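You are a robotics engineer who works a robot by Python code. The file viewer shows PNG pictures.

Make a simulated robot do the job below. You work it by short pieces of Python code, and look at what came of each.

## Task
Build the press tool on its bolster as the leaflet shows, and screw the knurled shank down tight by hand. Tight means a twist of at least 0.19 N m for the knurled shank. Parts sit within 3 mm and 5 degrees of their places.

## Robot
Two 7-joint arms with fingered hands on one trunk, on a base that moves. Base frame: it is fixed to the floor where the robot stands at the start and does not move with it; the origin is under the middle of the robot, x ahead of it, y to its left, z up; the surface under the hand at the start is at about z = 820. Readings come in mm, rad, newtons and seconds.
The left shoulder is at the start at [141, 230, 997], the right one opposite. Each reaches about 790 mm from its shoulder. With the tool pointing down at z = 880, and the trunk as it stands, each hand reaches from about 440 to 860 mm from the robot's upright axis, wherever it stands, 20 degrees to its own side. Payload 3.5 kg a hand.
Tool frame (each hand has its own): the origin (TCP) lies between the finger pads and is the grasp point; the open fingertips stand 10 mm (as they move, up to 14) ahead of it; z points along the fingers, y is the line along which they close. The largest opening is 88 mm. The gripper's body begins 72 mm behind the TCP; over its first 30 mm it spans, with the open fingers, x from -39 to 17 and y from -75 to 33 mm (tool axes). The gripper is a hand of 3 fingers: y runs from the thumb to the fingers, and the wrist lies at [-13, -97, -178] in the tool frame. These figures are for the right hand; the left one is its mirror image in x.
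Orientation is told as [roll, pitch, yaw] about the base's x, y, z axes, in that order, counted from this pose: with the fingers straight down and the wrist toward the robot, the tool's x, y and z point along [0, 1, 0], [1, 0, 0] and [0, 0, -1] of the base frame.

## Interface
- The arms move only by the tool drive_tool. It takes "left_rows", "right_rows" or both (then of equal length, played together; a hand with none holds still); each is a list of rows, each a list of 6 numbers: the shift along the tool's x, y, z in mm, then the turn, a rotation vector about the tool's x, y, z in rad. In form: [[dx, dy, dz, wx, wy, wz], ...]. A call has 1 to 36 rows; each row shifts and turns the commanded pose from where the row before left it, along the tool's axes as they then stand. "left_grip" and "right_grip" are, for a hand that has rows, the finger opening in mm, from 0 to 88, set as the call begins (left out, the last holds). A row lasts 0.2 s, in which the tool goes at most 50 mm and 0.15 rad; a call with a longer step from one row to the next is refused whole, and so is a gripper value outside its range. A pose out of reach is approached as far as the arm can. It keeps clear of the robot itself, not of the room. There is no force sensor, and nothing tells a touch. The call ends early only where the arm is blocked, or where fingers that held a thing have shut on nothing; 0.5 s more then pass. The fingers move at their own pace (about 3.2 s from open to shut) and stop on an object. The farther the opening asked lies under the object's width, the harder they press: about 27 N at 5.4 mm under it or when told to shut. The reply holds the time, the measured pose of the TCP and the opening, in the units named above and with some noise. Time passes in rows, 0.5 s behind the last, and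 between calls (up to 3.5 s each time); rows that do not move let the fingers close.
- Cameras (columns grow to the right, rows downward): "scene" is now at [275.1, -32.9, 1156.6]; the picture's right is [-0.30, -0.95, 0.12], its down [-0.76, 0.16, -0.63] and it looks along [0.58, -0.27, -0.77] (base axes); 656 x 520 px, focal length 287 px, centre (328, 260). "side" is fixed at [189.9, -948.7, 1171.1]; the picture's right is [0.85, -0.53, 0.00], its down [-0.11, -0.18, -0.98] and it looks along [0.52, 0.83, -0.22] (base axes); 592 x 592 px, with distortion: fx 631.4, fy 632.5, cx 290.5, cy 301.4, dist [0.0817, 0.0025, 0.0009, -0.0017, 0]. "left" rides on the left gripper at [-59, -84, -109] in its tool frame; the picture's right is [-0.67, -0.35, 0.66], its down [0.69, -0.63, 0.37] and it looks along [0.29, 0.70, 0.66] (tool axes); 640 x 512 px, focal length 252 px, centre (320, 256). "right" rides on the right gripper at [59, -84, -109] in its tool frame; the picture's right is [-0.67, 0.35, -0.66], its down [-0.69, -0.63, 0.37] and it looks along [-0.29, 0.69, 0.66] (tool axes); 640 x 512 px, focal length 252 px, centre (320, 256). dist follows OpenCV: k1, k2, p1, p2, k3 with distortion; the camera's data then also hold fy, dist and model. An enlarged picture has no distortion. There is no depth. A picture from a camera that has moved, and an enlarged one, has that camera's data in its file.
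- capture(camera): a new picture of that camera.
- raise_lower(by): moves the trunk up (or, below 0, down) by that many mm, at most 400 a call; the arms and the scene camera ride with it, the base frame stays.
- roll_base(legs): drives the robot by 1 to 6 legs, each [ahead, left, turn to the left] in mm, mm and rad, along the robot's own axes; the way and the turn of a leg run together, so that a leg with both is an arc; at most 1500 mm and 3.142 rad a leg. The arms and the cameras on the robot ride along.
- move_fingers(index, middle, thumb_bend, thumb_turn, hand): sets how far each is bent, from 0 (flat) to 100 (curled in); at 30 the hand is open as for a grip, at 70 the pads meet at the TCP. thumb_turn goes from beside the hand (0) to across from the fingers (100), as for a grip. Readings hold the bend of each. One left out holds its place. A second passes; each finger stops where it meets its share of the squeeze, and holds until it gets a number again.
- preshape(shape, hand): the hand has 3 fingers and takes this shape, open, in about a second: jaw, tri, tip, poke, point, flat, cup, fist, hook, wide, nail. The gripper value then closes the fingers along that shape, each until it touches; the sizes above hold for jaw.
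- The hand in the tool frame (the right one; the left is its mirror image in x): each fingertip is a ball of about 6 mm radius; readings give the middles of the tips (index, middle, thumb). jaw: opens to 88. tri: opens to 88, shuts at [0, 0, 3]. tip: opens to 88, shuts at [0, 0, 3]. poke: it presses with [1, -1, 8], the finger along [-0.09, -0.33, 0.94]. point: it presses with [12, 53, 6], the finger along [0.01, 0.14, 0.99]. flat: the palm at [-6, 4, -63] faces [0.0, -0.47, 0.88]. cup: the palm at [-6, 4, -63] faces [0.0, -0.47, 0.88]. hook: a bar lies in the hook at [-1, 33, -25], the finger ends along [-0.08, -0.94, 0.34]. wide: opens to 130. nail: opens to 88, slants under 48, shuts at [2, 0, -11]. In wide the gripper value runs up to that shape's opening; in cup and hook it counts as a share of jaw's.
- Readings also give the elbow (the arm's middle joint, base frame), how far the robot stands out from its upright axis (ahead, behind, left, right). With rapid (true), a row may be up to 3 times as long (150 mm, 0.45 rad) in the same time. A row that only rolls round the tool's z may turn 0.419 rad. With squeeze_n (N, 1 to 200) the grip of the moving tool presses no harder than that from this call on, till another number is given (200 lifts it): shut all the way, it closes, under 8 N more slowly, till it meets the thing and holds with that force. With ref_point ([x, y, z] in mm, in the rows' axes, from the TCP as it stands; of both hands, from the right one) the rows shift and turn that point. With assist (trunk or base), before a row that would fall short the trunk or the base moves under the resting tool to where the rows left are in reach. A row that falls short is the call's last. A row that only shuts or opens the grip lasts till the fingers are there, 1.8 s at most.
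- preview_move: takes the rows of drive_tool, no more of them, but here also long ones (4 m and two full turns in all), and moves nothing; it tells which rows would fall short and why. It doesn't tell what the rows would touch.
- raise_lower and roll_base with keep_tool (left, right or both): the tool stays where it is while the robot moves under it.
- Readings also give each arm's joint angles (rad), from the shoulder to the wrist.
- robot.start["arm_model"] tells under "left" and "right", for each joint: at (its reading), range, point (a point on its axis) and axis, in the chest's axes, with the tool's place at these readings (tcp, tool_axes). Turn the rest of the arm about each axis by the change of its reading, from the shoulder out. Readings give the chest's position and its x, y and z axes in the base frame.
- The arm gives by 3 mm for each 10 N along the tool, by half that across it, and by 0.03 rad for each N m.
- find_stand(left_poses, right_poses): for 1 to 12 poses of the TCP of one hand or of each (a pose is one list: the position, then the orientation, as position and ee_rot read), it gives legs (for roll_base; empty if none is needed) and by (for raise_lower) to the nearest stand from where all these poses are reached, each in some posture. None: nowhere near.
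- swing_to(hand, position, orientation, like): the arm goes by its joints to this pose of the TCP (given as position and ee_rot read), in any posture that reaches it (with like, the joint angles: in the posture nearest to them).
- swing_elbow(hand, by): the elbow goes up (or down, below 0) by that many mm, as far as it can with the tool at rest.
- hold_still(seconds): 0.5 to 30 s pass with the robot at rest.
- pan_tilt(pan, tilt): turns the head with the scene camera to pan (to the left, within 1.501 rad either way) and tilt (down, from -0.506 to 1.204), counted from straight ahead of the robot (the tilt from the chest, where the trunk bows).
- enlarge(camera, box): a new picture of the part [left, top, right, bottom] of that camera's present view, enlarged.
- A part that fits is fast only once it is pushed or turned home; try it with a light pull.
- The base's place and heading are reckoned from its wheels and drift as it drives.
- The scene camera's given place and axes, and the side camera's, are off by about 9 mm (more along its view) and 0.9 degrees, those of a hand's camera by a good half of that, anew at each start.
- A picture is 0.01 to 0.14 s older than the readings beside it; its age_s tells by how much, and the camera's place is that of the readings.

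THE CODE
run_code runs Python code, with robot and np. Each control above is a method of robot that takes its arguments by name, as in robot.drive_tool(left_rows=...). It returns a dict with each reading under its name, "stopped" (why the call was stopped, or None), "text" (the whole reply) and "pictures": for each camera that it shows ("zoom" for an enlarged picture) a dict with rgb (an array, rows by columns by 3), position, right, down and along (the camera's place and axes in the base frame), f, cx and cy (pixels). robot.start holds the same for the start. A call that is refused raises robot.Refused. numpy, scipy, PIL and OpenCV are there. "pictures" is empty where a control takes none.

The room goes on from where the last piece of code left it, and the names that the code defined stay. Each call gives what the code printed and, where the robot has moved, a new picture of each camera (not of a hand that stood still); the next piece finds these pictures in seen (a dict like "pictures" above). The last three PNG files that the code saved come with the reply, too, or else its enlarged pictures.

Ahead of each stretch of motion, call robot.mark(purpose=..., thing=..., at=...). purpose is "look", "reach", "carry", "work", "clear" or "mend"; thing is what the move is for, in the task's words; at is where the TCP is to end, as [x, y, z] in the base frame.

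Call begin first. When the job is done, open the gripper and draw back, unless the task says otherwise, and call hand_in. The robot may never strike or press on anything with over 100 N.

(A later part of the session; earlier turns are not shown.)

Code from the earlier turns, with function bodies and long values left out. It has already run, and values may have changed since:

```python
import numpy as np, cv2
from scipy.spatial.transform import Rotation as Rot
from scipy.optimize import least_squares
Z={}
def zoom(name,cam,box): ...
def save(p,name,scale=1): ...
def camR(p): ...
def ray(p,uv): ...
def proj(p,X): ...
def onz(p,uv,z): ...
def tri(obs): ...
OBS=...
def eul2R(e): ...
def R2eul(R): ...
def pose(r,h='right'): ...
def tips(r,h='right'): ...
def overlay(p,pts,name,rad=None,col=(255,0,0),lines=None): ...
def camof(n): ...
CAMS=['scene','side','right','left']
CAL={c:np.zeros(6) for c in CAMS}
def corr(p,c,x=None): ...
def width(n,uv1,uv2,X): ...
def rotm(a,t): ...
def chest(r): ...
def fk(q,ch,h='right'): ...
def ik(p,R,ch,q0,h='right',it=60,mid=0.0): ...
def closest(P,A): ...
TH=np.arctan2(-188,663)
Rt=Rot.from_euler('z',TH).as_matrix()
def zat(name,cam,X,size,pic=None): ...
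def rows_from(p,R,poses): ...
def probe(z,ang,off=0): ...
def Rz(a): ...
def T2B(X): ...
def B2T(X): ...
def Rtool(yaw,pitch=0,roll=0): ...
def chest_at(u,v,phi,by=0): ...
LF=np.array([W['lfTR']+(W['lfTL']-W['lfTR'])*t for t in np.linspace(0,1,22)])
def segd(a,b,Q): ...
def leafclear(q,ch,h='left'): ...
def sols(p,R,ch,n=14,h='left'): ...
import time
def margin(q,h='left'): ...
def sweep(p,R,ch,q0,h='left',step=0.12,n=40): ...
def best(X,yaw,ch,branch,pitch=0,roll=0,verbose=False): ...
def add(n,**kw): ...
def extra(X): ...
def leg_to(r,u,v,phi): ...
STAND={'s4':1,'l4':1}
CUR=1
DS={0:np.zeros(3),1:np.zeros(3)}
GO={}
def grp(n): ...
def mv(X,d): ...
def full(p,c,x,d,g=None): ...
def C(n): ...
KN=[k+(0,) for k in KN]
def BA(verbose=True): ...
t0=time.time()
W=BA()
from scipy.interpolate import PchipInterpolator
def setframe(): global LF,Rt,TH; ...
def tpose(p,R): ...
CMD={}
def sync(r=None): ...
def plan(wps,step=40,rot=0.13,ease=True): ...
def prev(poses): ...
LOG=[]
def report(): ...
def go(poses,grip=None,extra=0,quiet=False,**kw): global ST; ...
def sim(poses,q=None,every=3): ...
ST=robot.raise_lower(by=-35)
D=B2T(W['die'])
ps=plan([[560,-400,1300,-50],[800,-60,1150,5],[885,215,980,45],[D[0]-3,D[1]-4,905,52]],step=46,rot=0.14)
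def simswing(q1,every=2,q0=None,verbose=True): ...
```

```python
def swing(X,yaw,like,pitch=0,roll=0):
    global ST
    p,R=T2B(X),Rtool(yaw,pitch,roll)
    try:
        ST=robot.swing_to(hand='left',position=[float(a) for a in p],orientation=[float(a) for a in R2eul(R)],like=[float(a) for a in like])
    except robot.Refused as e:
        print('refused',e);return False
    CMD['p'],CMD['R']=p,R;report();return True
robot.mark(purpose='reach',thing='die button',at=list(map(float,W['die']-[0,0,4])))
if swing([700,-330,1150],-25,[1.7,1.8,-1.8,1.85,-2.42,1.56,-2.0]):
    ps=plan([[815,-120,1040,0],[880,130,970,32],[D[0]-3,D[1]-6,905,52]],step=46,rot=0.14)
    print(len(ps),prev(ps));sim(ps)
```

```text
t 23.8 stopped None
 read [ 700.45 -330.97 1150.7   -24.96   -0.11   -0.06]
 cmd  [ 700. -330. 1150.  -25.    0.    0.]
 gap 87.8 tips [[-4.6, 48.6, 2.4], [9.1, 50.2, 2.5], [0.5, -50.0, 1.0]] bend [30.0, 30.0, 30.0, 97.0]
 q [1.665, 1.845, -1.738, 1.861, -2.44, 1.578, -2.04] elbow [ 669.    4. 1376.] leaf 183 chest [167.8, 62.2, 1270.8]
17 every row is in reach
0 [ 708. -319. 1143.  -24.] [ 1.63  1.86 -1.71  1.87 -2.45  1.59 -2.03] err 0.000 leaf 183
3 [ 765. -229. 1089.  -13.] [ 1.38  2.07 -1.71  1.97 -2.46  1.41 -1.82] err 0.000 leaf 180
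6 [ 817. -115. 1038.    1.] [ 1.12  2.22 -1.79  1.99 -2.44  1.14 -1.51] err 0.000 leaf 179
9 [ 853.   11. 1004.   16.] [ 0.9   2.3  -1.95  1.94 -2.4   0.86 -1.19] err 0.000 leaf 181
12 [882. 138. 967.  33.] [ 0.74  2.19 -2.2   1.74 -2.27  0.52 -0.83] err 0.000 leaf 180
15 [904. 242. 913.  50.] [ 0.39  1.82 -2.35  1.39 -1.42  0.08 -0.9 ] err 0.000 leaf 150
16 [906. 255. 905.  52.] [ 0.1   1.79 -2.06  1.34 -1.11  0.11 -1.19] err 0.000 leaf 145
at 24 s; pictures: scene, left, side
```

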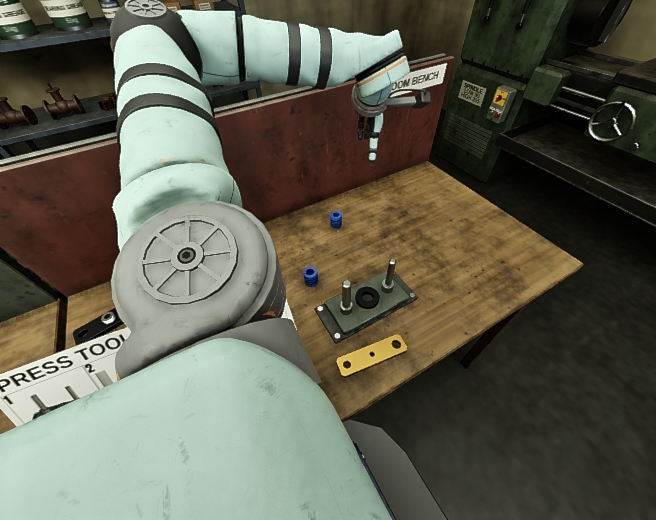

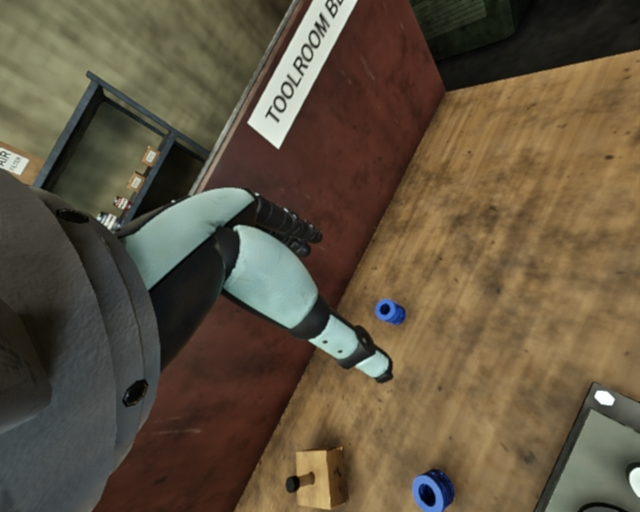

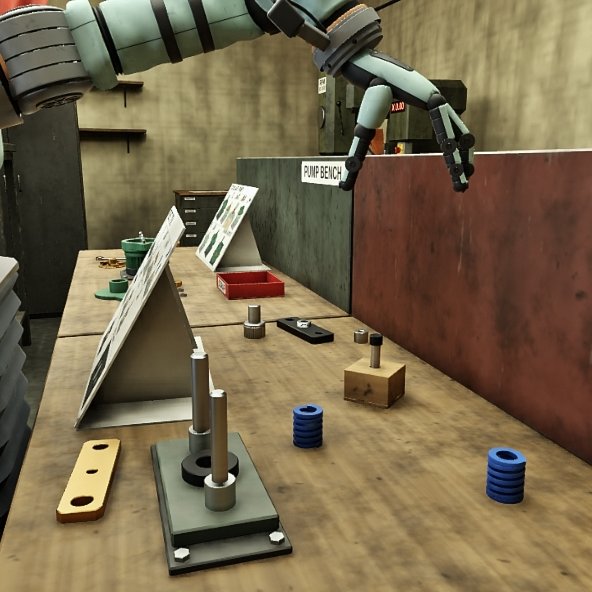

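```python
def zat(name,cam,X,size,pic=None):
    pic=pic or ST['pictures'].get(cam) or robot.capture(camera=cam)['pictures'][cam]
    p=full(pic,cam,CAL[cam],DS[0] if cam=='side' else np.zeros(3));u,v=proj(p,X)[0];H,Wd=p['rgb'].shape[:2];w=size;h_=size*H/Wd
    l=np.clip(u-w/2,0,Wd-w);t=np.clip(v-h_/2,0,H-h_)
    return zoom(name,cam,[l,t,l+w,t+h_])
def ctips(): return CMD['p']+np.array(ST['left_fingertips'])@CMD['R'].T
T5=(ctips()+tips(ST,'left'))/2
zat('l5_a','left',W['spr2'],110);zat('l5_b','left',(W['spr1']+W['punch'])/2,190);zat('l5_c','left',W['bolt3'],110)
zat('sd_t5','side',CMD['p'],160);zat('s5_t','scene',T5[2],110);zat('s5_base','scene',W['seat']+[-10,40,0],170)
overlay(C('sd_t5'),T5,'a.png',6);overlay(C('s5_t'),T5,'b.png',6);overlay(C('l5_b'),[W[k] for k in ['spr1','punch','blk1','blk2','blk3']],'c.png')
go(plan([[815,-120,1040,0],[872,120,975,32],[D[0]-12,D[1]-14,905,52]],step=46,rot=0.14),grip=46)
```

```text
t 27.7 stopped None
 read [893.97 247.83 904.6   51.99   0.    -0.06]
 cmd  [897.03 247.05 905.    52.     0.     0.  ]
 gap 45.3 tips [[-4.3, 29.4, 3.1], [8.6, 28.8, 4.1], [0.8, -30.8, 2.6]] bend [49.0, 49.0, 50.0, 100.0]
 q [0.213, 1.784, -2.194, 1.379, -1.456, 0.075, -0.808] elbow [ 688.   64. 1308.] leaf 144 chest [169.5, 62.7, 1270.5]
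at 28 s; pictures: scene, left, side, a.png, b.png, c.png
```

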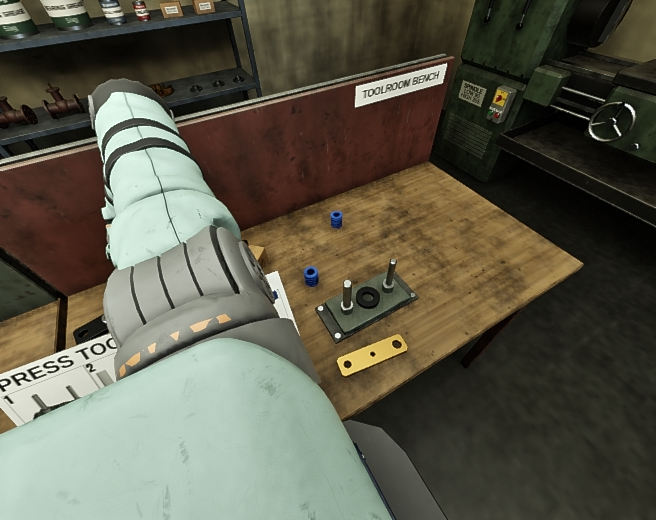

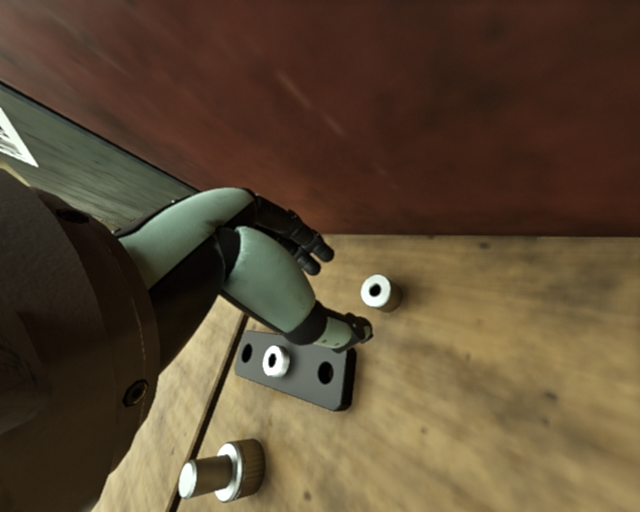

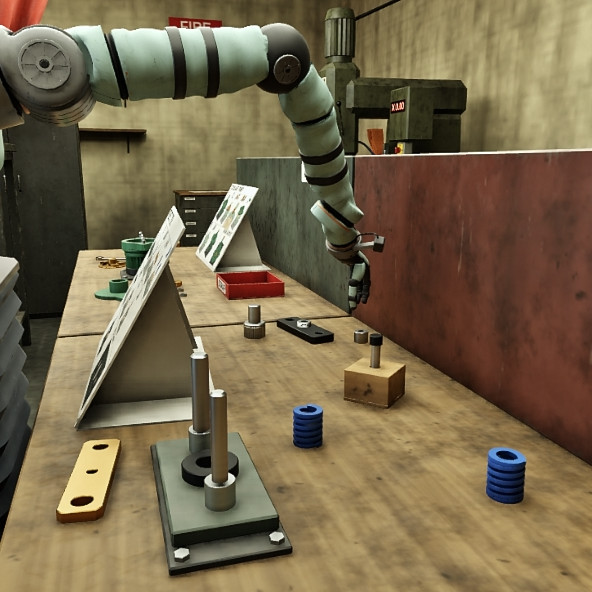

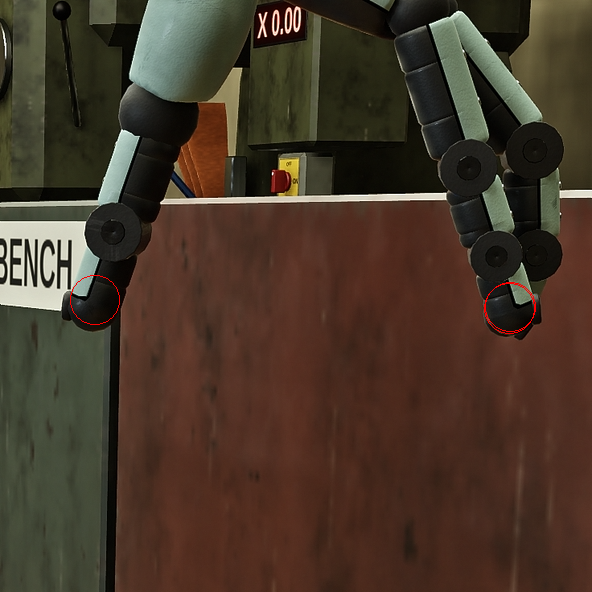

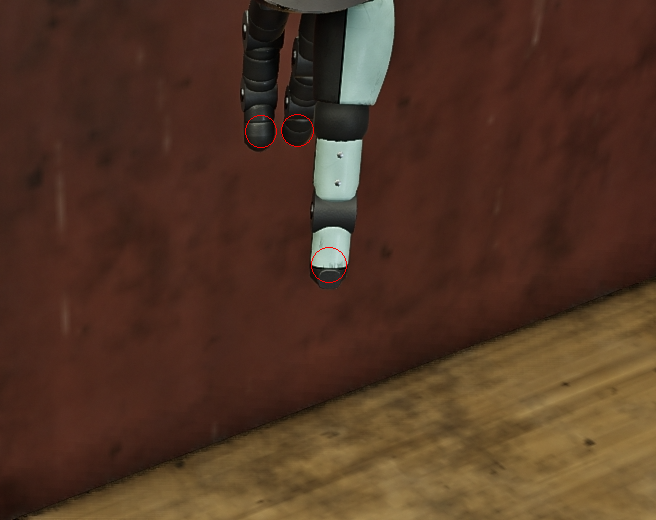

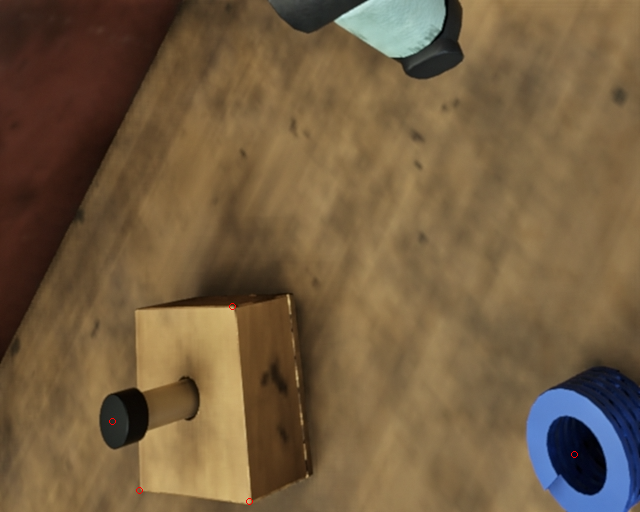

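```python
print(ST['pictures'].keys())
c=seen['left'];p,R=pose(ST,'left');print(R.T@(c['position']-p),CMD['R'].T@(c['position']-CMD['p']))
print(Rtool(-25).T@(Z['l5_a']['position']-T2B([700,-330,1150])))
for i in range(3):
    q=robot.capture(camera='left');print(q.keys() if i==0 else '',q.get('left_position'),q['pictures']['left']['position'])
T6=tips(ST,'left')
zat('l6_die','left',(W['die']*2+T6[0])/3,120);zat('sd_t6','side',(W['die']+CMD['p'])/2,100);zoom('l6_parts','left',[160,320,400,512])
def circ(X,r,n=40,R=np.eye(3)):
    a=np.linspace(0,2*np.pi,n);return np.array(X)+r*np.c_[np.cos(a),np.sin(a),0*a]@R.T
overlay(C('l6_die'),T6,'a.png',6,lines=[circ(W['die'],14)]);overlay(C('sd_t6'),T6,'b.png',6,lines=[circ(W['die'],14),circ(W['die']-[0,0,24],14)])
overlay(C('l6_parts'),[W[k] for k in['tpS','tpM','tpL','shank']],'c.png')
```

```text
dict_keys([])
[ -61.454  -83.056 -109.939] [ -58.443  -84.336 -109.6  ]
[ -57.682  -83.844 -108.7  ]
dict_keys(['stopped', 'text', 'taken', 'pictures']) None [ 899.2  -80.7 1014.6]
 None [ 899.2  -80.7 1014.6]
 None [ 899.2  -80.7 1014.6]
at 28 s; pictures: a.png, b.png, c.png
```

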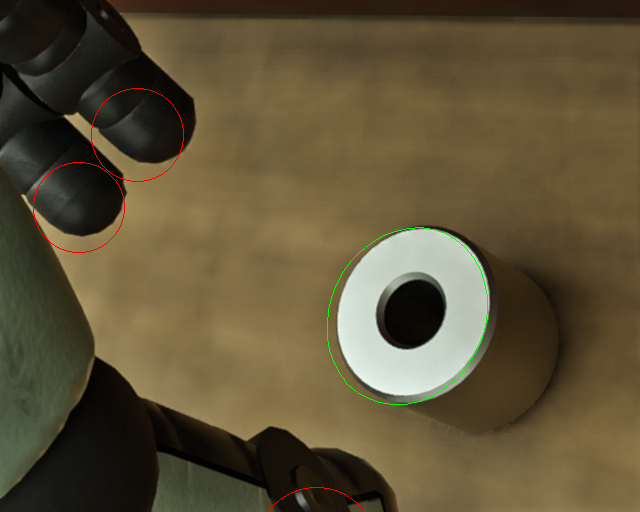

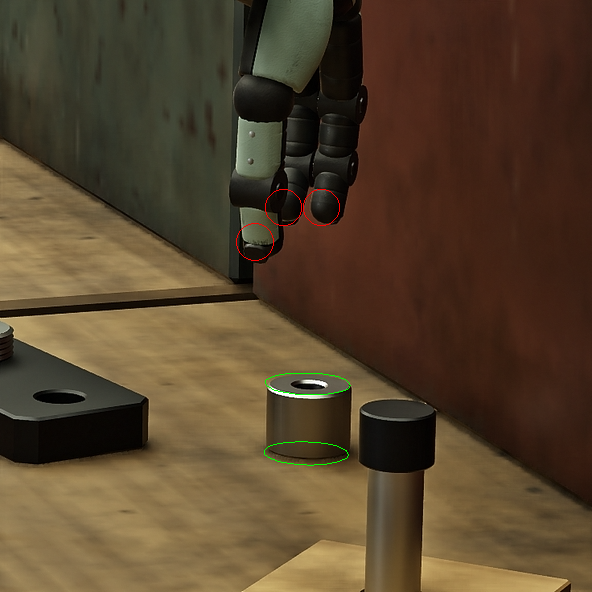

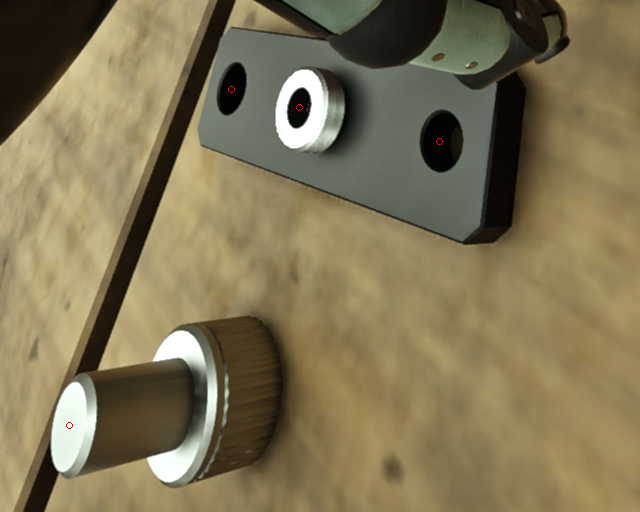

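```python
MNT={'left':np.array([-58.6,-84.1,-109.4]),'right':np.array([58.6,-84.1,-109.4])}
RM={'left':Rot.from_matrix([Rtool(-25).T@camR(Z['l5_a']),Rtool(52).T@camR(Z['l6_die']),Rot.from_rotvec([-0.725,-0.82,-2.283]).as_matrix()]).mean().as_matrix(),'right':pose(robot.start,'right')[1].T@camR(Z['r0'])}
print(Rot.from_matrix(Rtool(-25).T@camR(Z['l5_a'])).as_rotvec(),Rot.from_matrix(Rtool(52).T@camR(Z['l6_die'])).as_rotvec())
def cpose(pic=None,h='left'):
    pic=pic or robot.capture(camera=h)['pictures'][h]
    R=camR(pic)@RM[h].T;return np.array(pic['position'])-R@MNT[h],R
def ktips(pic=None,h='left',t=None):
    p,R=cpose(pic,h);return p+np.array(ST[h+'_fingertips'] if t is None else t)@R.T
tl,tr=robot.start['left_fingertips'],robot.start['right_fingertips']
Tr=ktips(Z['r0_tips'],'right',tr);Tl=ktips(Z['l0_parts'],'left',tl);Tl2=ktips(Z['l2_tips'],'left',tl);T5=ktips(Z['l5_a'],'left',tl);T6=ktips(Z['l6_die'])
KN=[('r0_tips',(263,88),Tr[0],1,0),('r0_tips',(296,123),Tr[1],1,0),('r0_thumb',(225,305),Tr[2],1.5,0),
('sd_tips',(494,238),Tr[0],1,0),('sd_tips',(516,242),Tr[1],1,0),('sd_tips',(247,236),Tr[2],1,0),('sd_tips',(77,343),Tl[2],1,0),
('sc1_tips',(425,194),Tl[0],1,0),('sc1_tips',(342,209),Tl[1],1,0),('sc1_tips',(214,364),Tl[2],1,0),
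('l2_tips',(350,240),Tl2[0],.7,0),('l2_tips',(281,319),Tl2[1],.7,0),('l2_thumb',(437,349),Tl2[2],1.2,0),
('sd_t5',(96,307),T5[2],.7,1),('sd_t5',(510,312),T5[0],.7,1),('s5_t',(259,134),T5[1],.7,1),('s5_t',(297,132),T5[0],.7,1),('s5_t',(328,271),T5[2],.7,1),
('l6_die',(148,118),T6[0],.5,1),('l6_die',(80,192),T6[1],.5,1),('sd_t6',(327,209),T6[0],.7,1),('sd_t6',(290,208),T6[1],.7,1),('sd_t6',(262,245),T6[2],1,1)]
add('l5_b',punch=(114,421),blk1=(250,502),blk2=(235,306),blk3=(141,490),spr1=(576.5,455.5))
add('l6_die',die=(411,310.5));add('sd_t6',die=(308.5,384.5));add('l6_parts',tpS=(441,141),tpM=(300,108),tpL=(232,89),shank=(70,426))
W=BA(False);print(CAL['left'],{k:B2T(W[k]).round(1).tolist() for k in ['pA','pB','seat','die']})
def report():
    p,R=cpose();print('t %.1f stopped %s\n read %s\n cam  %s\n cmd  %s\n gap %.1f tips %s bend %s\n q %s elbow %s leaf %.0f'%(ST['time_s'],ST['stopped'],tpose(*pose(ST,'left')).round(2),tpose(p,R).round(2),tpose(CMD['p'],CMD['R']).round(2),ST['left_finger_gap'],ST['left_fingertips'],ST['left_bend'],ST['left_joint angles'],B2T(ST['left_elbow']).round(),leafclear(ST['left_joint angles'],chest(ST))))
def tcp_for(X,yaw,off,pitch=0,roll=0):
    """bench-frame waypoint that puts the tool point off at bench point X"""
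    return list(np.array(X,float)-B2T(Rtool(yaw,pitch,roll)@np.array(off,float)))+[yaw,pitch,roll]
D=B2T(onz(C('l6_die'),(411,310.5),W['die'][2]));print(D)
g=tcp_for(D,52,[1.6,-0.6,-3.0])
robot.mark(purpose='reach',thing='die button',at=list(map(float,T2B(g[:3]))))
go(plan([[g[0],g[1],868,52],g],step=16),quiet=True)
go([],grip=0,extra=2,squeeze_n=12)
zat('l7_die','left',W['die'],130);zat('sd_t7','side',W['die']+[0,0,20],100)
```

```text
[-0.722 -0.821 -2.284] [-0.725 -0.818 -2.285]
rms 0.53 max 2.4 {0: array([ 2.871, -3.481,  0.029]), 1: array([0., 0., 0.])}
[-4.931  9.435 -6.716  0.005 -0.006  0.006] {'pA': [532.9, -175.9, 957.9], 'pB': [532.9, -299.9, 957.8], 'seat': [532.8, -237.9, 857.9], 'die': [909.9, 259.9, 843.7]}
[909.929 259.793 843.694]
t 31.1 stopped None
 read [911.25 258.54 840.3   51.93   0.     0.11]
 cam  [911.4  258.53 841.78  51.97   0.03   0.22]
 cmd  [911.56 259.28 840.69  52.     0.     0.  ]
 gap 22.6 tips [[-5.2, 14.8, 2.6], [9.6, 15.6, 2.7], [0.0, -19.2, 1.9]] bend [62.0, 61.0, 58.0, 100.0]
 q [-0.154, 1.564, -1.784, 1.093, -1.061, 0.155, -1.243] elbow [ 689.   90. 1244.] leaf 111
at 31 s; pictures: scene, left, side, 128_zoom.png, 130_zoom.png
```

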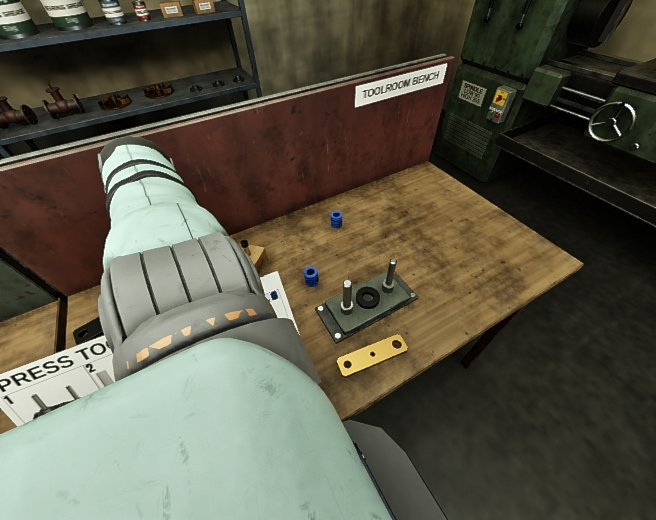

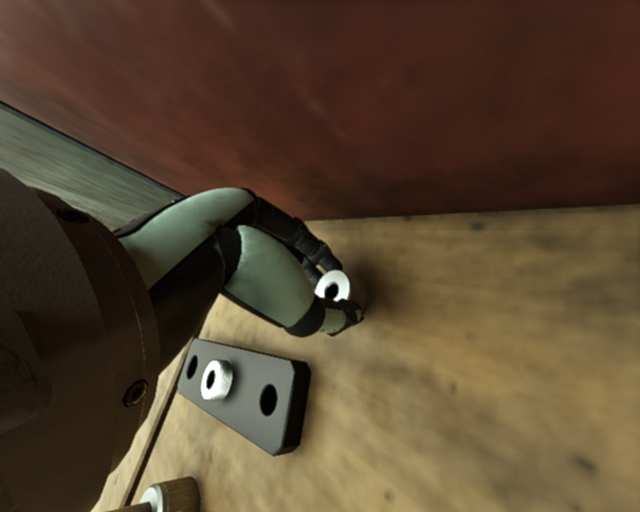

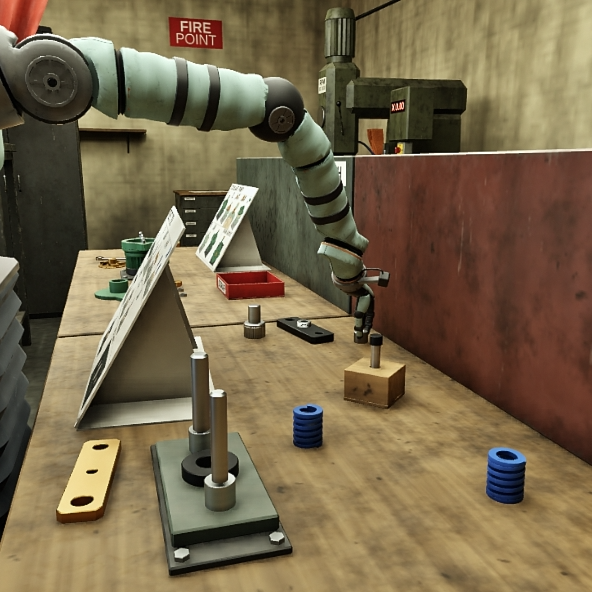

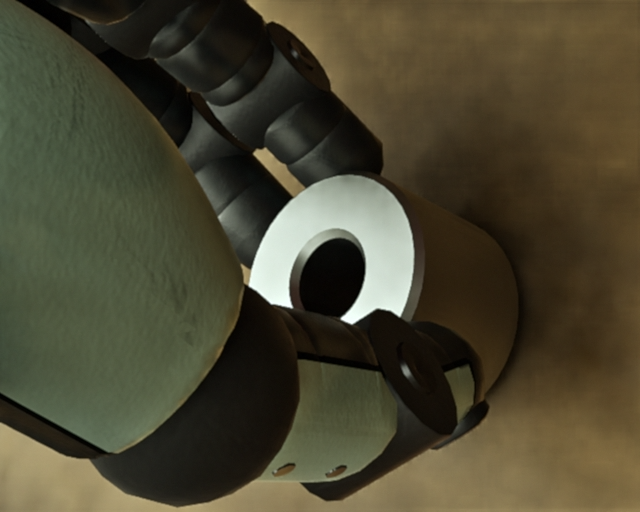

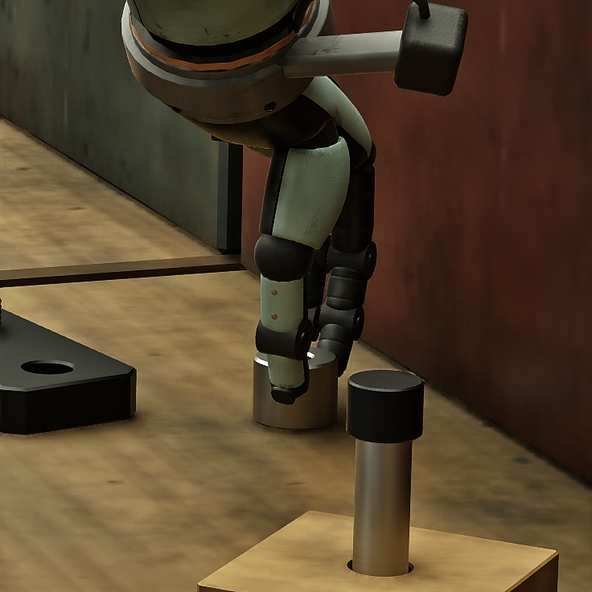

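```python
S=B2T(W['seat'])
for yaw in (0,-15):
    ps=plan([[905,250,885,50],[850,100,975,32],[720,-130,1000,10],[590,-232,990,yaw],[S[0]+5,S[1]-2,945,yaw],[S[0]+1,S[1]-2,895,yaw]],step=40)
    ps2=ps+[(ps[-1][0]-[0,0,28],ps[-1][1])]
    print(len(ps),prev(ps2));sim(ps2,every=5)
```

```text
22 every row is in reach
0 [910. 258. 854.  52.] [-0.02  1.63 -1.94  1.2  -1.18  0.12 -1.08] err 0.000 leaf 122
5 [863. 133. 966.  36.] [ 0.34  2.17 -1.88  1.83 -2.31  0.51 -0.61] err 0.000 leaf 177
10 [780. -44. 995.  18.] [ 0.28  2.22 -1.3   2.16 -2.42  1.03 -0.88] err 0.000 leaf 118
15 [ 655. -195.  997.    3.] [ 0.36  1.78 -0.8   2.23 -2.75  1.86 -1.3 ] err 0.000 leaf 116
20 [ 534. -240.  908.    0.] [ 1.11  1.29 -1.71  2.12 -2.85  1.95 -0.95] err 0.000 leaf 109
22 [ 534. -240.  867.    0.] [ 1.08  1.2  -1.78  2.02 -2.85  1.84 -0.85] err 0.000 leaf 99
22 every row is in reach
0 [910. 258. 854.  52.] [-0.02  1.63 -1.94  1.2  -1.18  0.12 -1.08] err 0.000 leaf 122
5 [863. 133. 966.  36.] [ 0.34  2.17 -1.88  1.83 -2.31  0.51 -0.61] err 0.000 leaf 177
10 [780. -44. 995.  20.] [ 0.28  2.22 -1.29  2.15 -2.4   1.05 -0.88] err 0.000 leaf 119
15 [ 655. -195.  997.   -6.] [ 0.32  1.84 -0.8   2.27 -2.75  1.71 -1.31] err 0.000 leaf 108
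20 [ 534. -240.  908.  -15.] [ 1.37  1.28 -2.09  2.19 -2.85  1.69 -0.86] err 0.016 leaf 110
22 [ 534. -240.  867.  -15.] [ 1.34  1.16 -2.18  2.09 -2.85  1.58 -0.72] err 0.006 leaf 106
at 31 s; pictures: scene, side
```

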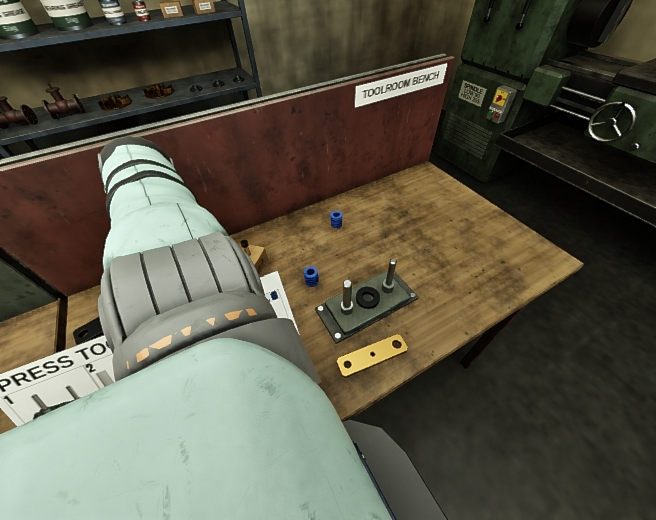

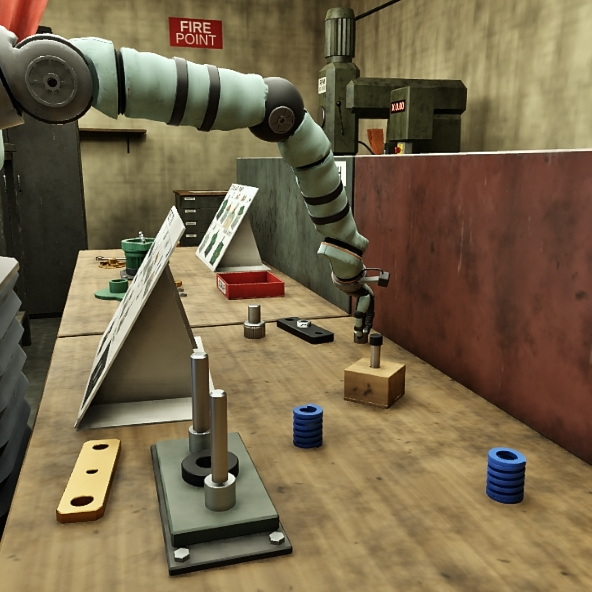

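```python
ch=chest(ST)
for X,yaw,q0 in [([760,-150,1000],8,[.5,2.1,-1.3,2,-2.5,1.3,-1]),([640,-245,995],0,[0.8,1.78,-1.3,2.23,-2.7,1.86,-1.3]),([535,-240,960],0,[1.4,1.29,-2,2.12,-2.7,1.8,-0.95])]:
    q,e=ik(T2B(X),Rtool(yaw),ch,q0,'left');print(X,e)
    for q in sweep(T2B(X),Rtool(yaw),ch,q)[::4]: print('  ',q.round(2),B2T(fk(q,ch,'left')[2][3]).round(),round(leafclear(q,ch)))
```

```text
[760, -150, 1000] 1.1213390366679445e-06
   [-0.73  2.51 -0.36  1.99 -2.09  0.7  -0.71] [ 594.  -58. 1447.] 139
   [-0.54  2.28 -0.37  2.01 -2.22  0.98 -0.92] [ 633.   -7. 1429.] 139
   [-0.25  2.12 -0.53  2.02 -2.34  1.18 -1.08] [ 657.   30. 1405.] 139
   [ 0.1   2.05 -0.81  2.04 -2.42  1.28 -1.16] [ 666.   46. 1391.] 139
   [ 0.44  2.03 -1.13  2.06 -2.47  1.33 -1.2 ] [ 670.   54. 1382.] 139
   [ 0.79  2.02 -1.46  2.06 -2.52  1.37 -1.23] [ 673.   60. 1376.] 139
   [ 1.13  2.02 -1.79  2.06 -2.56  1.41 -1.26] [ 674.   65. 1370.] 138
   [ 1.48  2.03 -2.12  2.05 -2.61  1.44 -1.3 ] [ 676.   71. 1363.] 138
   [ 1.82  2.07 -2.43  2.04 -2.67  1.5  -1.36] [ 677.   80. 1351.] 137
[640, -245, 995] 2.889441551716842e-07
   [ 1.87  1.56 -2.47  2.11 -2.52  1.51 -1.02] [ 648.  -64. 1383.] 157
   [ 1.61  1.64 -2.13  2.12 -2.6   1.65 -1.13] [ 662.  -47. 1358.] 152
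   [ 1.31  1.68 -1.78  2.13 -2.67  1.75 -1.22] [ 671.  -35. 1339.] 146
   [ 1.02  1.68 -1.43  2.13 -2.72  1.84 -1.31] [ 677.  -25. 1320.] 141
   [ 0.72  1.65 -1.09  2.12 -2.8   1.93 -1.4 ] [ 681.  -16. 1300.] 134
[535, -240, 960] 1.4190474936922821e-05
   [ 1.86  1.13 -2.52  2.2  -2.38  1.44 -0.54] [ 573. -168. 1386.] 156
   [ 1.67  1.27 -2.26  2.21 -2.53  1.67 -0.71] [ 609. -144. 1354.] 156
   [ 1.44  1.35 -1.97  2.22 -2.67  1.87 -0.88] [ 632. -123. 1322.] 144
   [ 1.2   1.39 -1.67  2.22 -2.81  2.04 -1.04] [ 647. -104. 1290.] 129
at 31 s; pictures: none, as the robot has not moved
```

```python
robot.mark(purpose='carry',thing='die button',at=list(map(float,W['seat']+[0,0,10])))
ps=plan([[906,252,885,50],[862,90,975,32],[760,-150,1000,8],[630,-238,995,0],[S[0]+2,S[1]-2,955,0]],step=40)
print(prev(ps))
go(ps)
zat('l8_die','left',CMD['p'],130);zat('sd_t8','side',CMD['p'],100);zat('l8_seat','left',W['seat'],160)
```

```text
every row is in reach
t 37.1 stopped None
 read [ 535.29 -239.33  954.     -0.32   -0.      0.23]
 cam  [ 534.29 -241.12  954.71   -0.33    0.14    0.31]
 cmd  [ 534.83 -239.95  955.      0.      0.      0.  ]
 gap 20.6 tips [[-5.0, 14.3, 3.5], [8.9, 15.3, 2.9], [-1.3, -19.1, 1.3]] bend [62.0, 62.0, 58.0, 100.0]
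 q [1.1, 1.401, -1.593, 2.225, -2.866, 2.051, -1.066] elbow [ 650. -101. 1280.] leaf 118
at 37 s; pictures: scene, left, side, 139_zoom.png, 141_zoom.png, 143_zoom.png
```

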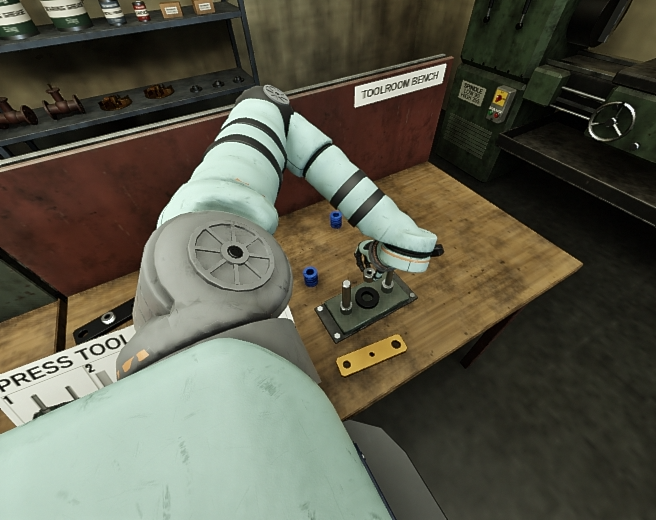

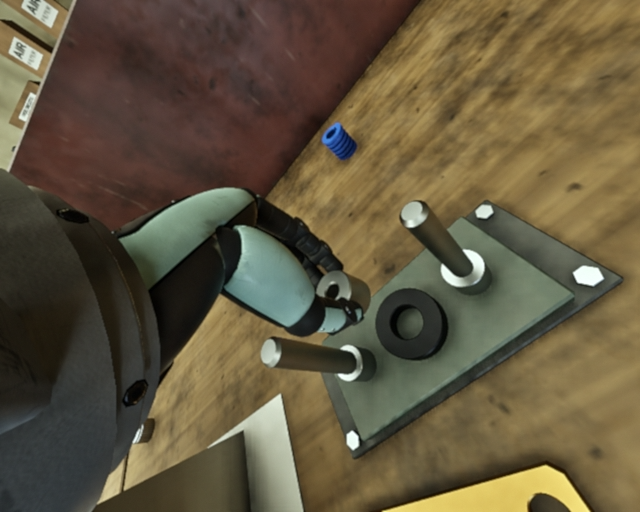

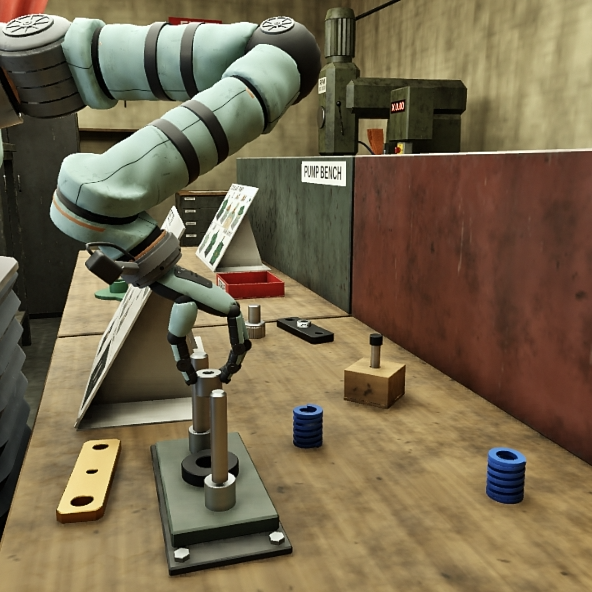

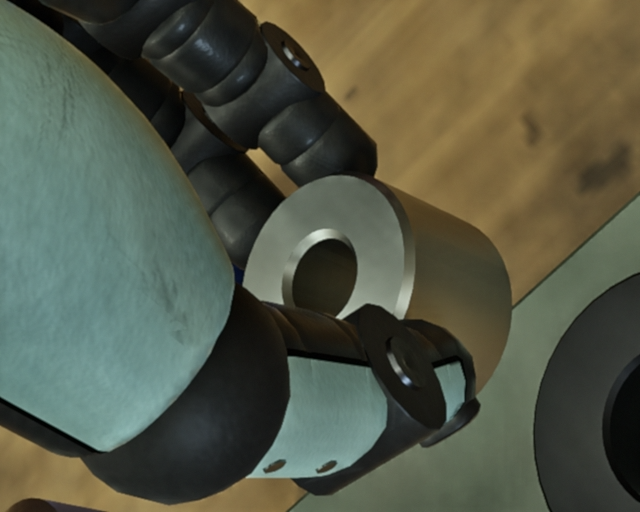

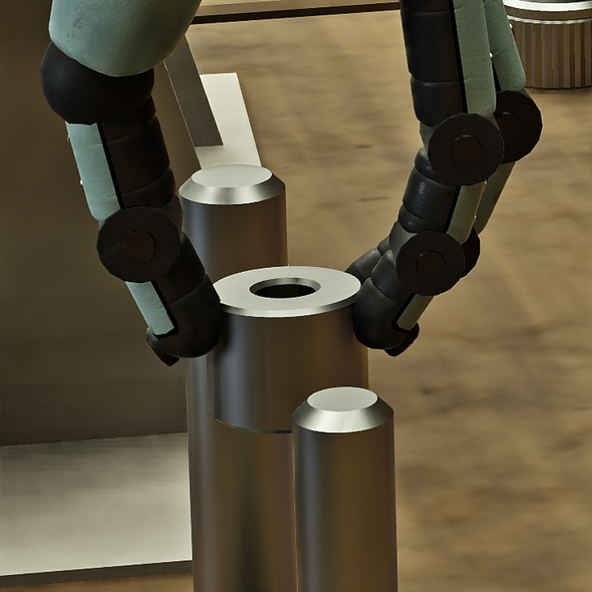

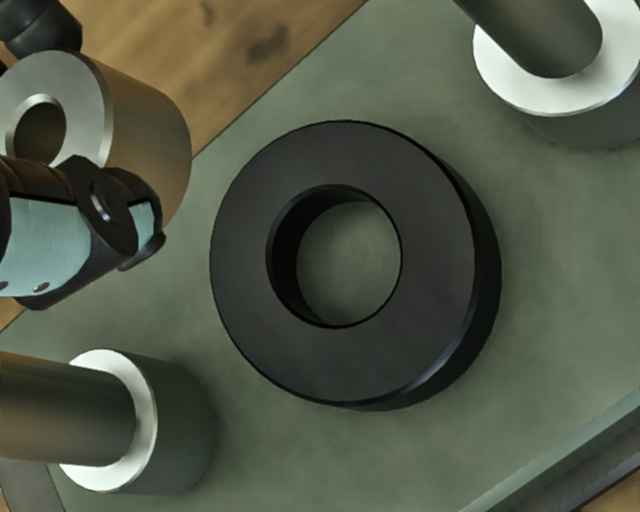

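```python
zat('s8_base','scene',W['seat']+[0,0,40],110);zat('l8_pA','left',W['pA'],110);zat('l8_pB','left',(W['pB']*2+W['bolt3'])/3,130)
pts=[W[k] for k in ['pA','pB','seat','bolt1','bolt2','bolt3','bolt4']]
overlay(C('s8_base'),pts,'a.png');overlay(C('l8_pA'),pts,'b.png');overlay(C('l8_pB'),pts,'c.png')
print(proj(C('l8_seat'),W['seat']),proj(C('sd_t8'),[W['pA'],W['pB']]))
```

```text
[[320.747 256.624]] [[231.729 177.392]
 [343.192 400.618]]
at 37 s; pictures: a.png, b.png, c.png
```

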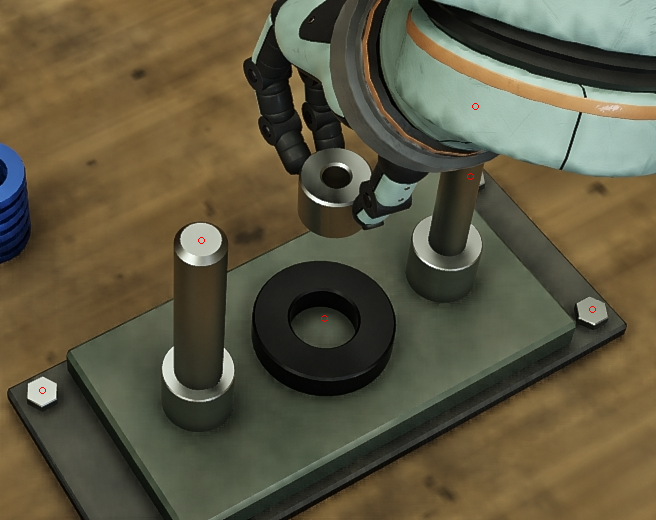

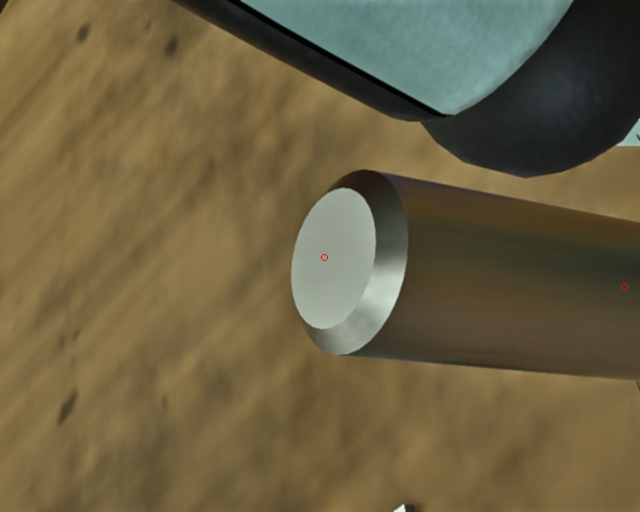

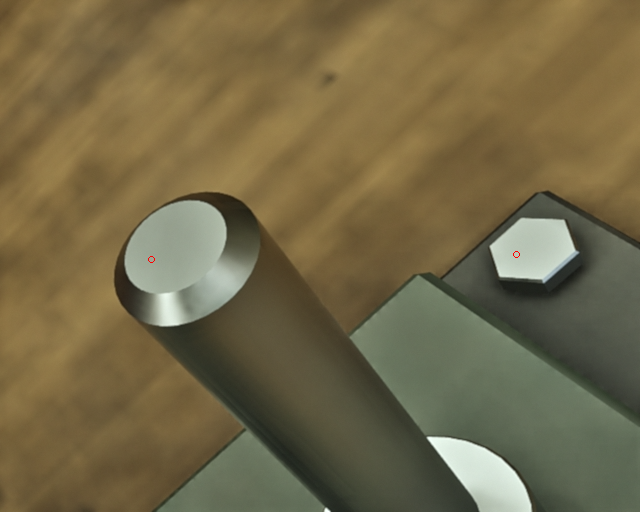

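```python
def full(p,c,x,d,g=None):
    q=corr(p,c,x);Rm=Rz(d[2]);q['position']=Rm@q['position']+[d[0],d[1],0]
    if g is not None:
        q['position']=q['position']+g[:3];Rm=Rot.from_rotvec(g[3:]).as_matrix()@Rm
    for k in('right','down','along'): q[k]=Rm@q[k]
    return q
GO={g:np.r_[v,0,0,0] for g,v in GO.items()}
GS=np.array([.8,.8,.8,.0015,.0015,.0015])
from scipy.sparse import lil_matrix
def BA(verbose=True):
    names=[k for k in OBS if len(OBS[k])>1]
    X0=np.array([tri([(C(n),uv) for n,uv in OBS[k]])[0] for k in names])
    ob=[(n,uv,i,None,None,None) for i,k in enumerate(names) for n,uv in OBS[k]]+[(n,uv,-1,X,s,st) for n,uv,X,s,st in KN]
    for o in ob: STAND.setdefault(grp(o[0]),CUR)
    gs=sorted({grp(o[0]) for o in ob}-{'sd'});sts=[s for s in DS if s!=CUR]
    sig=np.array([[5,5,8,.009,.009,.009]]*2+[[4,4,5,.006,.006,.006]]*2)
    ci=np.array([CAMS.index(camof(o[0])) for o in ob]);si=np.array([(sts+[CUR]).index(STAND[grp(o[0])]) for o in ob])
    kn=np.array([o[2]<0 for o in ob]);own=kn&(ci>=2)
    gi=np.array([(gs+['sd']).index(grp(o[0])) for o in ob]);gi[own]=len(gs)
    Rc=np.array([camR(Z[o[0]]) for o in ob]);pc=np.array([Z[o[0]]['position'] for o in ob]);f=np.array([Z[o[0]]['f'] for o in ob])
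    m=np.array([[(o[1][0]-Z[o[0]]['cx']),(o[1][1]-Z[o[0]]['cy'])] for o in ob])/f[:,None];xi=np.array([o[2] for o in ob])
    XK=np.array([o[3] for o in ob if o[2]<0]);SK=np.array([o[4] for o in ob if o[2]<0]);ks=np.array([(sts+[CUR]).index(o[5]) for o in ob if o[2]<0])
    SK=np.where(own[kn],SK,np.hypot(SK,1.0))
    i1=24+3*len(sts);i2=i1+6*len(gs)
    def res(v):
        cal=v[:24].reshape(4,6);ds=np.vstack([v[24:i1].reshape(-1,3),np.zeros(3)]);go=np.vstack([v[i1:i2].reshape(-1,6),np.zeros(6)]);XA=v[i2:].reshape(-1,3)
        Rcal=Rot.from_rotvec(cal[:,3:].copy()).as_matrix();Rd=Rot.from_rotvec(ds[:,2:]*[0,0,1]).as_matrix();Rg=Rot.from_rotvec(go[:,3:].copy()).as_matrix();td=ds*[1,1,0]
        P=pc+np.einsum('nij,nj->ni',Rc,cal[ci,:3]);P=np.einsum('nij,nj->ni',Rd[si],P)+td[si]+go[gi,:3];RR=Rg[gi]@Rd[si]@Rc@Rcal[ci]
        X=XA[xi].copy();X[kn]=np.einsum('nij,nj->ni',Rd[ks],XK)+td[ks]
        c=np.einsum('nji,nj->ni',RR,X-P);e=c[:,:2]/c[:,2:]-m
        s=np.hypot(0.8/f,0.0005);s[kn]=SK/c[kn,2]
        return np.r_[(e/s[:,None]).ravel(),(cal/sig).ravel(),(go[:-1]/GS).ravel(),extra(dict(zip(names,XA)))]
    v0=np.r_[np.concatenate([CAL[c] for c in CAMS]),np.concatenate([DS[s] for s in sts]),np.concatenate([GO.get(g,np.zeros(6)) for g in gs]),X0.ravel()]
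    u6=[1,1,1,.002,.002,.002];xs=np.r_[np.tile(u6,4),np.tile([1,1,.002],len(sts)),np.tile(u6,len(gs)),np.ones(X0.size)]
    s=least_squares(res,v0,x_scale=xs,max_nfev=25,ftol=1e-5)
    s=least_squares(res,s.x,x_scale=xs,loss='soft_l1',f_scale=2,max_nfev=25,ftol=1e-5)
    for i,c in enumerate(CAMS): CAL[c]=s.x[6*i:6*i+6]
    for st,d in zip(sts,s.x[24:i1].reshape(-1,3)): DS[st]=d
    for g,d in zip(gs,s.x[i1:i2].reshape(-1,6)): GO[g]=d
    X=dict(zip(names,s.x[i2:].reshape(-1,3)))
    j=np.argmax(abs(s.fun[:2*len(ob)]))//2
    print('rms',np.sqrt(np.mean(s.fun**2)).round(2),'max',abs(s.fun).max().round(1),ob[j][:2],DS)
    if verbose:
        for i,c in enumerate(CAMS): print(c,CAL[c][:3],CAL[c][3:]*1000)
        for g in gs: print(g,(GO[g]*[1,1,1,1e3,1e3,1e3]).round(1))
        for i,k in enumerate(names): print(k,B2T(X[k]).round(1),tri([(C(n),uv) for n,uv in OBS[k]])[1])
    return X
def ellc(n,pts,z):
    """centre of a level circle at height z through picture points; returns its pixel, centre and diameter"""
    Q=np.array([onz(C(n),uv,z) for uv in pts]);s=np.linalg.lstsq(np.c_[2*Q[:,:2],np.ones(len(Q))],(Q[:,:2]**2).sum(1),rcond=None)[0]
    c=np.r_[s[:2],z];return proj(C(n),c)[0],c,2*np.sqrt(s[2]+s[0]**2+s[1]**2)
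e=ellc('l8_seat',[(266,256),(335,184),(403,257),(335,328)],W['seat'][2]);print(e)
add('l8_seat',seat=tuple(e[0]));add('l8_pA',pA=(333.5,256.5));add('l8_pB',pB=(174,246),bolt3=(533,250))
add('s8_base',pA=(201,239.5),seat=(324.5,319),bolt1=(42,390),bolt4=(593,309),h8=(337,176));add('sd_t8',pA=(231.5,176.5),pB=(343,399),h8=(286,288.5))
add('l8_die',h8=(319.5,275))
W=BA()
```

```text
(array([331.329, 254.086]), array([ 455.713, -364.427,  857.911]), np.float64(30.34665077110848))
rms 0.49 max 2.4 ('s0_base', (542, 379)) {0: array([ 2.245, -4.028,  0.029]), 1: array([0., 0., 0.])}
scene [ 7.077 -2.688  3.968] [  2.047 -11.267  -2.693]
side [-5.548  2.83   1.7  ] [0.586 2.719 0.154]
right [ 2.567 -2.987 -0.351] [ 7.594 -0.12   6.584]
left [-4.99   9.379 -5.962] [ 4.994 -5.516  5.71 ]
l0 [-0.8  0.3  0.4  0.9  0.1 -0.4]
l2 [ 0.1 -0.  -0.   0.2 -0.3  0.1]
l4 [-0.2  0.1 -0.   0.2  0.5 -0. ]
l5 [-0.3 -0.2  0.3  0.1 -0.3  0.3]
l6 [-0.5 -0.2  0.  -0.1  0.4  0.1]
l8 [ 0.9  1.4 -0.2 -0.3 -0.4  0.3]
r0 [ 0.6  0.2 -0.2  0.4  0.1  0.1]
r2 [-0.3 -0.5  0.6 -0.1 -0.7 -0.2]
s0 [ 0.2 -0.2  0.   0.4 -0.5  0.6]
s2 [ 0.   0.3 -0.2  0.3 -0.1  0.3]
s3 [ 0.2  0.1 -0.1  0.4 -0.1 -0.3]
s4 [-0.  -0.1  0.  -0.7 -0.  -0.2]
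s5 [ 0.2  0.2 -0.2  0.6  0.1  0.7]
s8 [-0.1 -0.1  0.  -0.1  0.2 -0.2]
sc1 [ 0.2 -0.6  0.3 -0.3 -0.2 -0.6]
pA [ 532.5 -176.4  957.9] [0.3, 0.3, 0.1, 0.3, 0.6, 0.3, 0.5, 0.2, 0.1, 0.1]
pB [ 532.7 -300.6  957.8] [0.4, 0.3, 0.4, 0.5, 0.5, 0.3, 0.1, 0.1]
seat [ 532.6 -238.5  857.7] [0.4, 0.2, 0.4, 0.5, 0.4, 0.5, 0.4, 0.3, 0.2]
bolt1 [ 576.1 -125.5  833. ] [0.5, 0.0, 0.1, 0.4, 0.0, 0.1]
bolt2 [ 489.9 -125.6  833. ] [0.1, 0.1, 0.3, 0.1, 0.3]
bolt3 [ 575.5 -351.7  833. ] [0.1, 0.4, 0.5, 0.3, 0.4, 0.3, 0.3]
bolt4 [ 489.6 -352.   833. ] [1.1, 0.2, 0.5, 0.2, 0.1, 0.4, 0.2, 0.3]
spr1 [ 670.3 -148.3  865.4] [0.3, 0.2, 0.4, 0.3, 0.2, 0.3]
spr2 [ 834.4 -323.7  865.4] [0.2, 0.1, 0.2, 0.1]
stS [ 420.4 -109.8  832.1] [0.0, 0.0, 0.1, 0.1, 0.0]
stM [ 412.1 -171.6  832.2] [0.1, 0.0, 0.2, 0.1, 0.3]
stL [ 403.6 -232.9  832.1] [0.1, 0.1, 0.2, 0.3, 0.1]
punch [814.8 -24.8 917.4] [0.3, 0.2, 0.2, 0.1, 0.2]
die [909.5 259.7 843.6] [0.4, 0.2, 0.4, 0.1, 0.1, 0.1, 0.1]
tpS [832.2 289.3 837.5] [0.3, 0.1, 0.3, 0.3, 0.1, 0.2]
tpM [819.8 350.  847.5] [0.2, 0.3, 0.2, 0.2, 0.0, 0.2]
tpL [806.8 410.8 837.5] [0.2, 0.2, 0.2, 0.2, 0.3, 0.3, 0.2]
shank [716.1 357.3 887.1] [0.3, 0.5, 0.2, 0.1, 0.3]
blk1 [766.5 -24.1 868.1] [0.4, 0.1, 0.3, 0.3, 0.3]
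blk2 [814.6 -73.4 868.3] [0.7, 0.2, 0.5, 0.2, 0.3]
blk3 [815.7  23.9 868.7] [0.6, 0.1, 0.4, 0.3, 0.2]
lfTR [ 536.2  -36.9 1085.9] [0.1, 0.2, 0.2]
lfTL [ 565.4  380.6 1085.9] [0.2, 0.2, 0.1]
lfBR [387.  -27.2 827. ] [0.5, 0.2, 0.4]
h8 [ 533.5 -237.1  955.4] [0.2, 0.1, 0.1]
at 37 s; pictures: none, as the robot has not moved
```

```python
def fitcyl(X0,feats,prior=0.1):
    """feats: (picture,'c',r,dz,pts) circle at dz along the axis; (picture,'s',r,0,pts) outline of the mantle. Returns top centre and axis."""
    cams={f[0]:C(f[0]) for f in feats}
    def model(v):
        Rm=Rot.from_rotvec([v[3],v[4],0]).as_matrix();return v[:3],Rm
    def res(v):
        X,Rm=model(v);a=Rm[:,2];out=[]
        for n,kind,r_,dz,pts in feats:
            p=cams[n];sc=((X-p['position'])@p['along'])/p['f']
            if kind=='c':
                E=proj(p,circ(X+a*dz,r_,120,Rm))
                for uv in pts:
                    A_,B_=E[:-1],E[1:];d=B_-A_;t=np.clip(((uv-A_)*d).sum(1)/(d*d).sum(1),0,1);D_=np.linalg.norm(uv-A_-t[:,None]*d,axis=1);i=D_.argmin()
                    w_=uv-A_[i];out.append(D_[i]*sc*np.sign(d[i,0]*w_[1]-d[i,1]*w_[0]))
            elif kind=='p':
                out+=list((proj(p,X+a*dz)[0]-pts[0])*sc*1.5)
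            else:
                for uv in pts:
                    o,d=ray(p,uv);nn=np.cross(d,a);out.append(abs((X-o)@nn)/np.linalg.norm(nn)-r_)
        return np.r_[np.array(out)/0.2,v[3:]/prior]
    s=least_squares(res,np.r_[X0,0,0],x_scale=[1,1,1,.02,.02],diff_step=None,loss='soft_l1',f_scale=2)
    X,Rm=model(s.x);print('fit',B2T(X).round(2),'axis',B2T(Rm[:,2]).round(3),'res',(s.fun[:-2]*0.2).round(1));return X,Rm
X8,R8=fitcyl(W['h8'],[('sd_t8','p',0,0,[(286,288.5)]),('s8_base','p',0,0,[(337,176)]),('l8_die','p',0,0,[(319.5,275)]),
 ('sd_t8','s',14,0,[(213,370),(215,415),(365,345),(369,385)]),('sd_t8','c',13.6,-21.7,[(245,431),(280,433)]),
 ('l8_die','s',14,0,[(400,188),(455,213)]),('l8_die','c',14,-21.3,[(497,253),(512,310),(497,365)]),
 ('s8_base','s',14,0,[(301,180),(298,205)]),('s8_base','c',14,-21.3,[(312,231),(333,237),(352,233)])])
for n,fn in [('sd_t8','a.png'),('l8_die','b.png'),('s8_base','c.png')]:
    overlay(C(n),None,fn,lines=[circ(X8-R8[:,2]*.8,14,R=R8),circ(X8-R8[:,2]*21.3,14,R=R8),circ(X8,6.4,R=R8)])
print('bottom',B2T(X8-R8[:,2]*22))
```

```text
fit [ 533.37 -237.    955.48] axis [-0.029  0.035  0.999] res [-0.1 -0.   0.2 -0.4 -0.1  0.2 -0.6 -0.4 -0.8 -0.6 -0.  -0.1 -0.1 -0.1 -0.4  0.   0.1 -0.6 -0.2  0.1 -0.2 -0.5]
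bottom [ 534.018 -237.755  933.503]
at 37 s; pictures: a.png, b.png, c.png
```

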